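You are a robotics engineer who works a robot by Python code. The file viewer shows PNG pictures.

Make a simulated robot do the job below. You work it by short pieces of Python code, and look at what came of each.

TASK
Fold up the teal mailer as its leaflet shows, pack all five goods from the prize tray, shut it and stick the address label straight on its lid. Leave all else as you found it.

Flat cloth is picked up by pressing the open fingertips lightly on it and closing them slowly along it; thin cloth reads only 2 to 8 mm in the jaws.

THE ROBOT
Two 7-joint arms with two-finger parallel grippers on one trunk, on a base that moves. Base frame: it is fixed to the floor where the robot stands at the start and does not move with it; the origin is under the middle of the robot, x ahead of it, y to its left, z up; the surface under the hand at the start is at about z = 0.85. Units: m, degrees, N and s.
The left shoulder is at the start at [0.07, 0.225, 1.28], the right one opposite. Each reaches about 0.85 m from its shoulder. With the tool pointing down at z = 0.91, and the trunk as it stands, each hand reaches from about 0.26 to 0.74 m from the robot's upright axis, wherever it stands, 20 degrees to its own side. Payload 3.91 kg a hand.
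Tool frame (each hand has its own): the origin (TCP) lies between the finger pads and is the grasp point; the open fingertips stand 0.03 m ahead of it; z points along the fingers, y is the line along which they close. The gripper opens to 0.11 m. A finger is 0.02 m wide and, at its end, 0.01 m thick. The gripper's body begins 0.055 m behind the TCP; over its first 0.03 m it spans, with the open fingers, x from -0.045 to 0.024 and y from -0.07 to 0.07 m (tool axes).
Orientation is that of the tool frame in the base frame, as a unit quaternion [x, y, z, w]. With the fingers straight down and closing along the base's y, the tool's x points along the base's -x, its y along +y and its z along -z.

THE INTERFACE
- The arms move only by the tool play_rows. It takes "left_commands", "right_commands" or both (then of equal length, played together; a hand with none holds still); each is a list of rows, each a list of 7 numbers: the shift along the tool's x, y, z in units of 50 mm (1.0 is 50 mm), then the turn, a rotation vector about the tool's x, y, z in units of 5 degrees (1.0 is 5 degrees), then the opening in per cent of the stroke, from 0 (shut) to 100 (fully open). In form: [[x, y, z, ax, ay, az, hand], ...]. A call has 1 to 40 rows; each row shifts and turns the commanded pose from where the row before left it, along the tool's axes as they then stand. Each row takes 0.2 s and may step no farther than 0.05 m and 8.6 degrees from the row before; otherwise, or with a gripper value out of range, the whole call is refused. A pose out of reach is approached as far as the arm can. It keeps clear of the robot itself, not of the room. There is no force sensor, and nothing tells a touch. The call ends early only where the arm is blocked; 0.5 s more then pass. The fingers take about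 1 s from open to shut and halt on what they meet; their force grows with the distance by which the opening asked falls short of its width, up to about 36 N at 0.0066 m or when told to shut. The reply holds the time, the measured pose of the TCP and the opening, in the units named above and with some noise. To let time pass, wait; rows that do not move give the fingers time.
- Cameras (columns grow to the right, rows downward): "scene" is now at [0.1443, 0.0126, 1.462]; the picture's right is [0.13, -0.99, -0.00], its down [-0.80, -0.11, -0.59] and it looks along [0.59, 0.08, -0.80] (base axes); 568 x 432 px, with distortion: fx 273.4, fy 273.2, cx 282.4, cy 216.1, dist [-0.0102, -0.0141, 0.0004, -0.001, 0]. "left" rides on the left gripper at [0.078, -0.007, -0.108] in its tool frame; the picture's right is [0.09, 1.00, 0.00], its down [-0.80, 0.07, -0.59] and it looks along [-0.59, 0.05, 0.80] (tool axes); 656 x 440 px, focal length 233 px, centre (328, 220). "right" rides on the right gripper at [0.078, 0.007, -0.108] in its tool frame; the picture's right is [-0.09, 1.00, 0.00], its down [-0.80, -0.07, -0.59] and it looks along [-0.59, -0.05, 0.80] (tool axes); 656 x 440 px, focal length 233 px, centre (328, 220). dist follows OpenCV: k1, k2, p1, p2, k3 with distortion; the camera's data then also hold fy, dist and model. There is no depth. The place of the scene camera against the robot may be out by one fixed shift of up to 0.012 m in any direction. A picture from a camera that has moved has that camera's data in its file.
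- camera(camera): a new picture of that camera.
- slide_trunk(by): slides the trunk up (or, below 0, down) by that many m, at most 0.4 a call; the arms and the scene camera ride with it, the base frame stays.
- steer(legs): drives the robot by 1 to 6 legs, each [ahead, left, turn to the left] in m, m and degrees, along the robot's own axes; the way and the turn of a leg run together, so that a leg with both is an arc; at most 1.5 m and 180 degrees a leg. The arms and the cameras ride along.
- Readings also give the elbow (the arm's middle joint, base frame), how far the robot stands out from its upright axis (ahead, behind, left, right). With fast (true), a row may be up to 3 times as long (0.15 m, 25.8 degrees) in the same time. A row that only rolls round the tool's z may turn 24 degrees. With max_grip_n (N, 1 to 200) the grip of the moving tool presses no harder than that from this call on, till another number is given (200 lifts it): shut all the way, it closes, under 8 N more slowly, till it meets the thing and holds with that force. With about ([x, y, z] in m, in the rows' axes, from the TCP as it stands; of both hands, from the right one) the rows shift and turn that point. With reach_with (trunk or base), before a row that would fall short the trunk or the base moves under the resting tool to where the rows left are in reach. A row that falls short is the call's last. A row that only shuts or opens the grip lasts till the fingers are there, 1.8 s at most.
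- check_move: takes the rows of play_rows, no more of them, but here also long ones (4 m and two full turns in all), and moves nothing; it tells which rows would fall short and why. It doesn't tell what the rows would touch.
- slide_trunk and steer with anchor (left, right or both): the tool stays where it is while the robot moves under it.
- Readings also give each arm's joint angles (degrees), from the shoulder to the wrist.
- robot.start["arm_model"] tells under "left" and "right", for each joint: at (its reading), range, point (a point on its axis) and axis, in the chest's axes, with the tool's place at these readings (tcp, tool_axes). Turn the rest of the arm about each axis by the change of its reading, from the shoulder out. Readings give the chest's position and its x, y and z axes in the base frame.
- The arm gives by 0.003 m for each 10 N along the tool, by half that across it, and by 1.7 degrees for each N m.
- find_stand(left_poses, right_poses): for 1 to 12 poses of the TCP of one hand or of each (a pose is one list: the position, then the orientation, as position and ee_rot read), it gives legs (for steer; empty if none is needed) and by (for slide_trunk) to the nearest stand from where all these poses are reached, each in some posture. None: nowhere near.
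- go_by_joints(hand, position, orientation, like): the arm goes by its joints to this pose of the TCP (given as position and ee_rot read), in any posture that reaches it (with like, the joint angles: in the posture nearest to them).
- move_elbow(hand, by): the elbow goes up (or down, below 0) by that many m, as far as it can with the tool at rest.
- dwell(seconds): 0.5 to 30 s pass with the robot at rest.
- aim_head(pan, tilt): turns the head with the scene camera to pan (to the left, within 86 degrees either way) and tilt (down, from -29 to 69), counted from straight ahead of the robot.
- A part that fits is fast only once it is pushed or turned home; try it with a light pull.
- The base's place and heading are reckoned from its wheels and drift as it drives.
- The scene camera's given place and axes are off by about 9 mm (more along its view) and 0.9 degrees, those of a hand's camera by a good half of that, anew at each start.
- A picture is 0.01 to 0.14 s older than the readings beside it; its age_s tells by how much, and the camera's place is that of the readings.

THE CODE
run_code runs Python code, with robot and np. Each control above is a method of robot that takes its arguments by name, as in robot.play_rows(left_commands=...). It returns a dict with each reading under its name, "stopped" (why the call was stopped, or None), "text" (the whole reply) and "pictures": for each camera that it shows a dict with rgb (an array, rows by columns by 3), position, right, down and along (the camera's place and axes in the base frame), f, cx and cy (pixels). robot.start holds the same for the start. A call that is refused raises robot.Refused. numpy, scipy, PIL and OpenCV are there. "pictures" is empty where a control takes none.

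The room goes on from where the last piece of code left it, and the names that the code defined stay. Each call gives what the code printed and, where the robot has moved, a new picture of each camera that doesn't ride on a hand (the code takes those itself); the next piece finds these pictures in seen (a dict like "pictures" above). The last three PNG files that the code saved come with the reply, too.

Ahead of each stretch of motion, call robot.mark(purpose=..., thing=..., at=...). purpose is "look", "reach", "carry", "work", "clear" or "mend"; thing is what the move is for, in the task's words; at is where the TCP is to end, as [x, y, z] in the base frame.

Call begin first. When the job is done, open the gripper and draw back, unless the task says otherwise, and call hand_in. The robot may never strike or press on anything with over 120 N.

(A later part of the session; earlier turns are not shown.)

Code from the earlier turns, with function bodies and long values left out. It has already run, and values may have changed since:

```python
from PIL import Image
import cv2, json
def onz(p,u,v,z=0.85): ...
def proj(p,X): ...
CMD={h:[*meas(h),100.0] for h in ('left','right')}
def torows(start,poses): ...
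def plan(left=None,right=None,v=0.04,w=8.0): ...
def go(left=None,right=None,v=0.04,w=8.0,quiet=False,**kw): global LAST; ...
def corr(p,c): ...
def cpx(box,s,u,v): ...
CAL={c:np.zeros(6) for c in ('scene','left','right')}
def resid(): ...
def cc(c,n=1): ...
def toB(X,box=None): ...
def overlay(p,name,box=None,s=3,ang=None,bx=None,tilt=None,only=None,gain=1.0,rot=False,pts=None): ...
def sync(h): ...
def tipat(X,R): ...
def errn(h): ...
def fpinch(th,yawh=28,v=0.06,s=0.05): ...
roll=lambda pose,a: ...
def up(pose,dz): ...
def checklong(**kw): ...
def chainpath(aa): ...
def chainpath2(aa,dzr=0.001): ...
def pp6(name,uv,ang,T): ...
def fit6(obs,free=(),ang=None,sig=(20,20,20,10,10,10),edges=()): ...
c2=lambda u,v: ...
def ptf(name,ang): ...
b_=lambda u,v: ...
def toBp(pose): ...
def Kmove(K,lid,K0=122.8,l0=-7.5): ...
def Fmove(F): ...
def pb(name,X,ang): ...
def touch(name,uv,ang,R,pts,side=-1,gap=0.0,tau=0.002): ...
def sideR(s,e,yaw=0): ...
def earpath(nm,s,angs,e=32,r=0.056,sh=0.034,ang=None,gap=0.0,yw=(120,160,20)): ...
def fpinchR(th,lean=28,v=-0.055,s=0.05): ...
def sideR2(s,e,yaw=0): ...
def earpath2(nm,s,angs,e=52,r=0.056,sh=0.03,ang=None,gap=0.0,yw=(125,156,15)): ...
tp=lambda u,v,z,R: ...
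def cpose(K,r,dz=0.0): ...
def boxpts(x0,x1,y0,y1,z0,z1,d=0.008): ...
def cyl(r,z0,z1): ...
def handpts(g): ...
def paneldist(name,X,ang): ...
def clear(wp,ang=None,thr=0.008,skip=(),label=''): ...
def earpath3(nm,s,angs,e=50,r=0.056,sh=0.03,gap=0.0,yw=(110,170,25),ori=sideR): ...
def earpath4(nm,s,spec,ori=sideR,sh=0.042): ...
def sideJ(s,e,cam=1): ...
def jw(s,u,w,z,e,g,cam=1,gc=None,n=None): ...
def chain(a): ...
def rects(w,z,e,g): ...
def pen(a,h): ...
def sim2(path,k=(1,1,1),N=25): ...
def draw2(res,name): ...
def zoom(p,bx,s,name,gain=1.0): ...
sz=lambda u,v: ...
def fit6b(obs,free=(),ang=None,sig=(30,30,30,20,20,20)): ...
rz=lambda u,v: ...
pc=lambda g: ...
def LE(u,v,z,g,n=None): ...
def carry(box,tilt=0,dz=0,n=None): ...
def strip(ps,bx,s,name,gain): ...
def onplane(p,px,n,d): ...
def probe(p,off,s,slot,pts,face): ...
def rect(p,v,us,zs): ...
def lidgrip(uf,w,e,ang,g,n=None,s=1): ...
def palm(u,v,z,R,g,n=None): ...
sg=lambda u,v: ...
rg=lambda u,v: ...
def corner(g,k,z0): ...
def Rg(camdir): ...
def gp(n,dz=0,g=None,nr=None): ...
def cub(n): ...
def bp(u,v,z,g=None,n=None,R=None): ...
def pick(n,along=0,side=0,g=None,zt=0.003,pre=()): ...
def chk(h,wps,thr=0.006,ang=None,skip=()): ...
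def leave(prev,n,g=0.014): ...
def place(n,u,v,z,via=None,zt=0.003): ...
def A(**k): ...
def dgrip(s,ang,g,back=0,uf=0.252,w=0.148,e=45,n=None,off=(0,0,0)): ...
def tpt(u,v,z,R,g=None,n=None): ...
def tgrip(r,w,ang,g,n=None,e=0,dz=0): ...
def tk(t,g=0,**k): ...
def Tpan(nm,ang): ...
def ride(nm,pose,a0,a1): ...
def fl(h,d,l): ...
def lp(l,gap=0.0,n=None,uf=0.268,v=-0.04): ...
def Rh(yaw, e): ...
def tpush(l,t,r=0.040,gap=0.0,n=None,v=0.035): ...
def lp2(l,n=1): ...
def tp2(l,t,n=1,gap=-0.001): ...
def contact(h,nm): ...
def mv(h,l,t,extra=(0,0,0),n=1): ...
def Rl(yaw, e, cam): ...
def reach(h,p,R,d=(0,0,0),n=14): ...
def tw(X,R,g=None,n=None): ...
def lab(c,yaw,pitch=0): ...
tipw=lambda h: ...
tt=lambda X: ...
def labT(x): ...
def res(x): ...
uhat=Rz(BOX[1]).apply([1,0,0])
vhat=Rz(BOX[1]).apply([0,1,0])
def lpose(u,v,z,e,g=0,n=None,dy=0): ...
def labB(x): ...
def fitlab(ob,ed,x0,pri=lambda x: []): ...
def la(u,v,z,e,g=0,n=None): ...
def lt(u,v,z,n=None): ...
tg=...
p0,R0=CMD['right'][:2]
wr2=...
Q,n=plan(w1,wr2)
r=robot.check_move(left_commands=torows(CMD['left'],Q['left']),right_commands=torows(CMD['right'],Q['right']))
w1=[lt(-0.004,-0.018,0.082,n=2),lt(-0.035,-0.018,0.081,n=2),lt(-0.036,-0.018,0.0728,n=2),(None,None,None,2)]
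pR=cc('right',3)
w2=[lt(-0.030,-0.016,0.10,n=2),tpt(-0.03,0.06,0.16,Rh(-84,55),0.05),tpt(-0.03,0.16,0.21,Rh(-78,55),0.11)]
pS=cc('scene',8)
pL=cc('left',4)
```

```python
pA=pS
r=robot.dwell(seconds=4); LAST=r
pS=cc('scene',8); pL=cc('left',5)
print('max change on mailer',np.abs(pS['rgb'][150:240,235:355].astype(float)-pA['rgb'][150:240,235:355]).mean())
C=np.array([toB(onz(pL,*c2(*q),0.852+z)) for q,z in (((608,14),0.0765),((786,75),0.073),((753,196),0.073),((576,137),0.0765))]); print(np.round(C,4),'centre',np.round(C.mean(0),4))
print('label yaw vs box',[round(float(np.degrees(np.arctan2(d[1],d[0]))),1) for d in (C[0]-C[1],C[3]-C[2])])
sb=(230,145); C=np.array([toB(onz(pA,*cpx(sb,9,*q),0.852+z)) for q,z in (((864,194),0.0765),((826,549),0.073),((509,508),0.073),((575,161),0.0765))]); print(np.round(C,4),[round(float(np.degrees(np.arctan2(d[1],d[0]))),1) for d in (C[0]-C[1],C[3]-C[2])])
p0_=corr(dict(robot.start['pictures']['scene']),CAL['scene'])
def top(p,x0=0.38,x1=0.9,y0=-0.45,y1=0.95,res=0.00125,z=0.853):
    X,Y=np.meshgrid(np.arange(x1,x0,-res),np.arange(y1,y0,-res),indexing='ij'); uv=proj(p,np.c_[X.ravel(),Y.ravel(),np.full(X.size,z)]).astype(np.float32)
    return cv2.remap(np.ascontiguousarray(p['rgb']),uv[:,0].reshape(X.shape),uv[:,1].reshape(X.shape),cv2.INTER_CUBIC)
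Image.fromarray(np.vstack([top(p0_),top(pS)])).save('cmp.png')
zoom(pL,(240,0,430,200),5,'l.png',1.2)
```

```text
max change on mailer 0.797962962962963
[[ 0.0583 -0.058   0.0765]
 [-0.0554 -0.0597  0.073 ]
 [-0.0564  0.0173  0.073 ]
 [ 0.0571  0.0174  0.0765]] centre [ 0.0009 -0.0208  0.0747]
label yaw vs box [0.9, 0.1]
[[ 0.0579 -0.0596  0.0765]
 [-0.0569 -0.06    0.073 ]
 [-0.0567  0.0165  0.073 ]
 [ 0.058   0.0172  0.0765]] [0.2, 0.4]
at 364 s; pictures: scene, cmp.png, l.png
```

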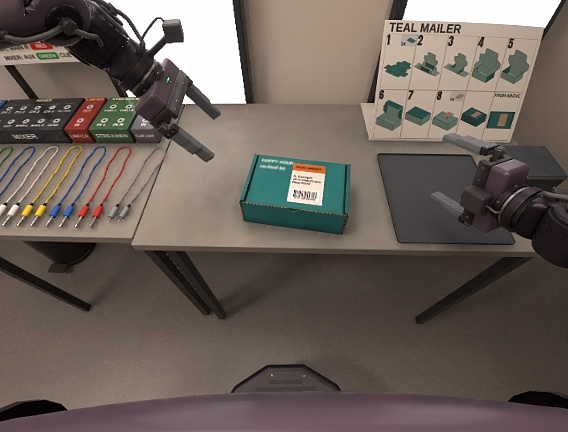

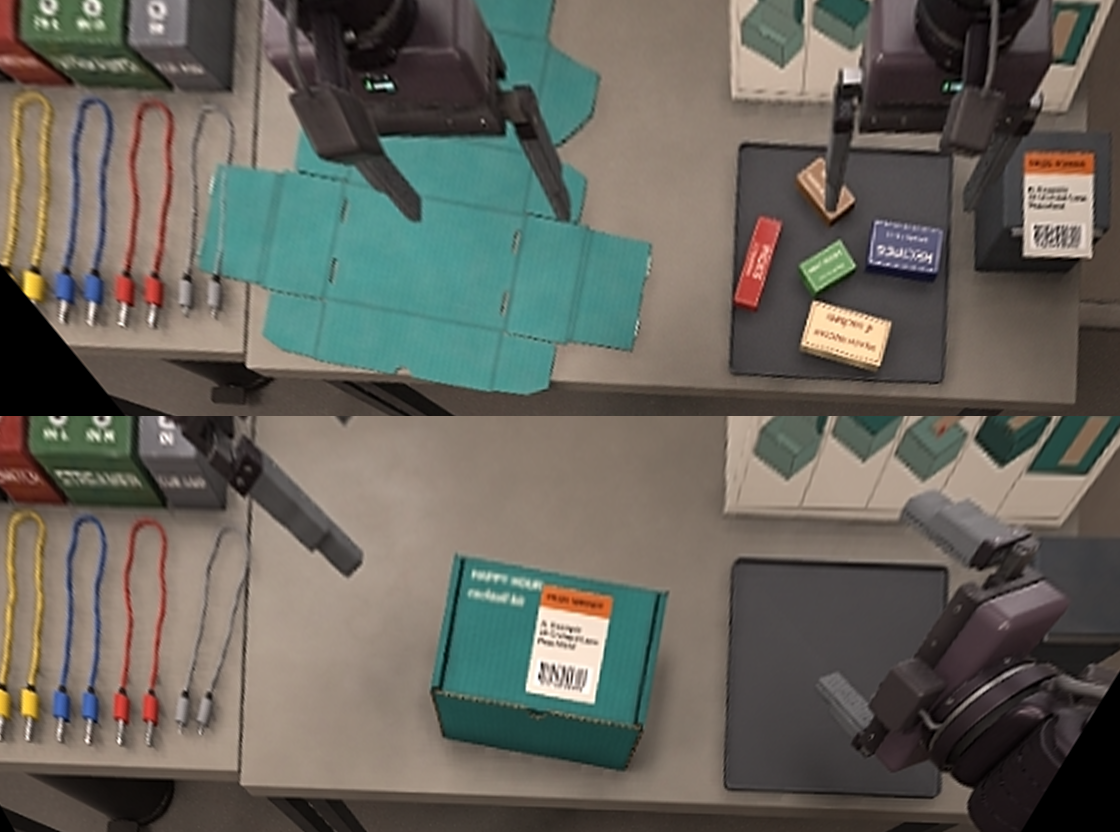

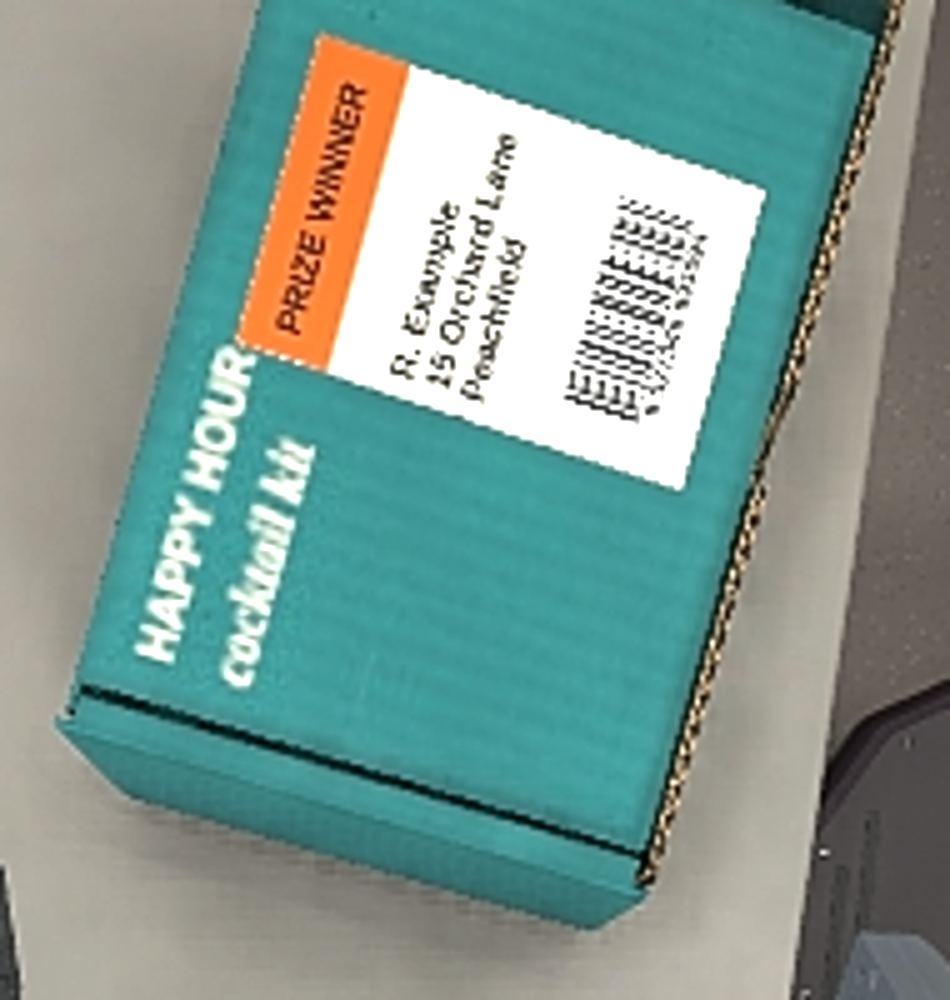

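Request:
hand_in()

```text
Handed in.
```

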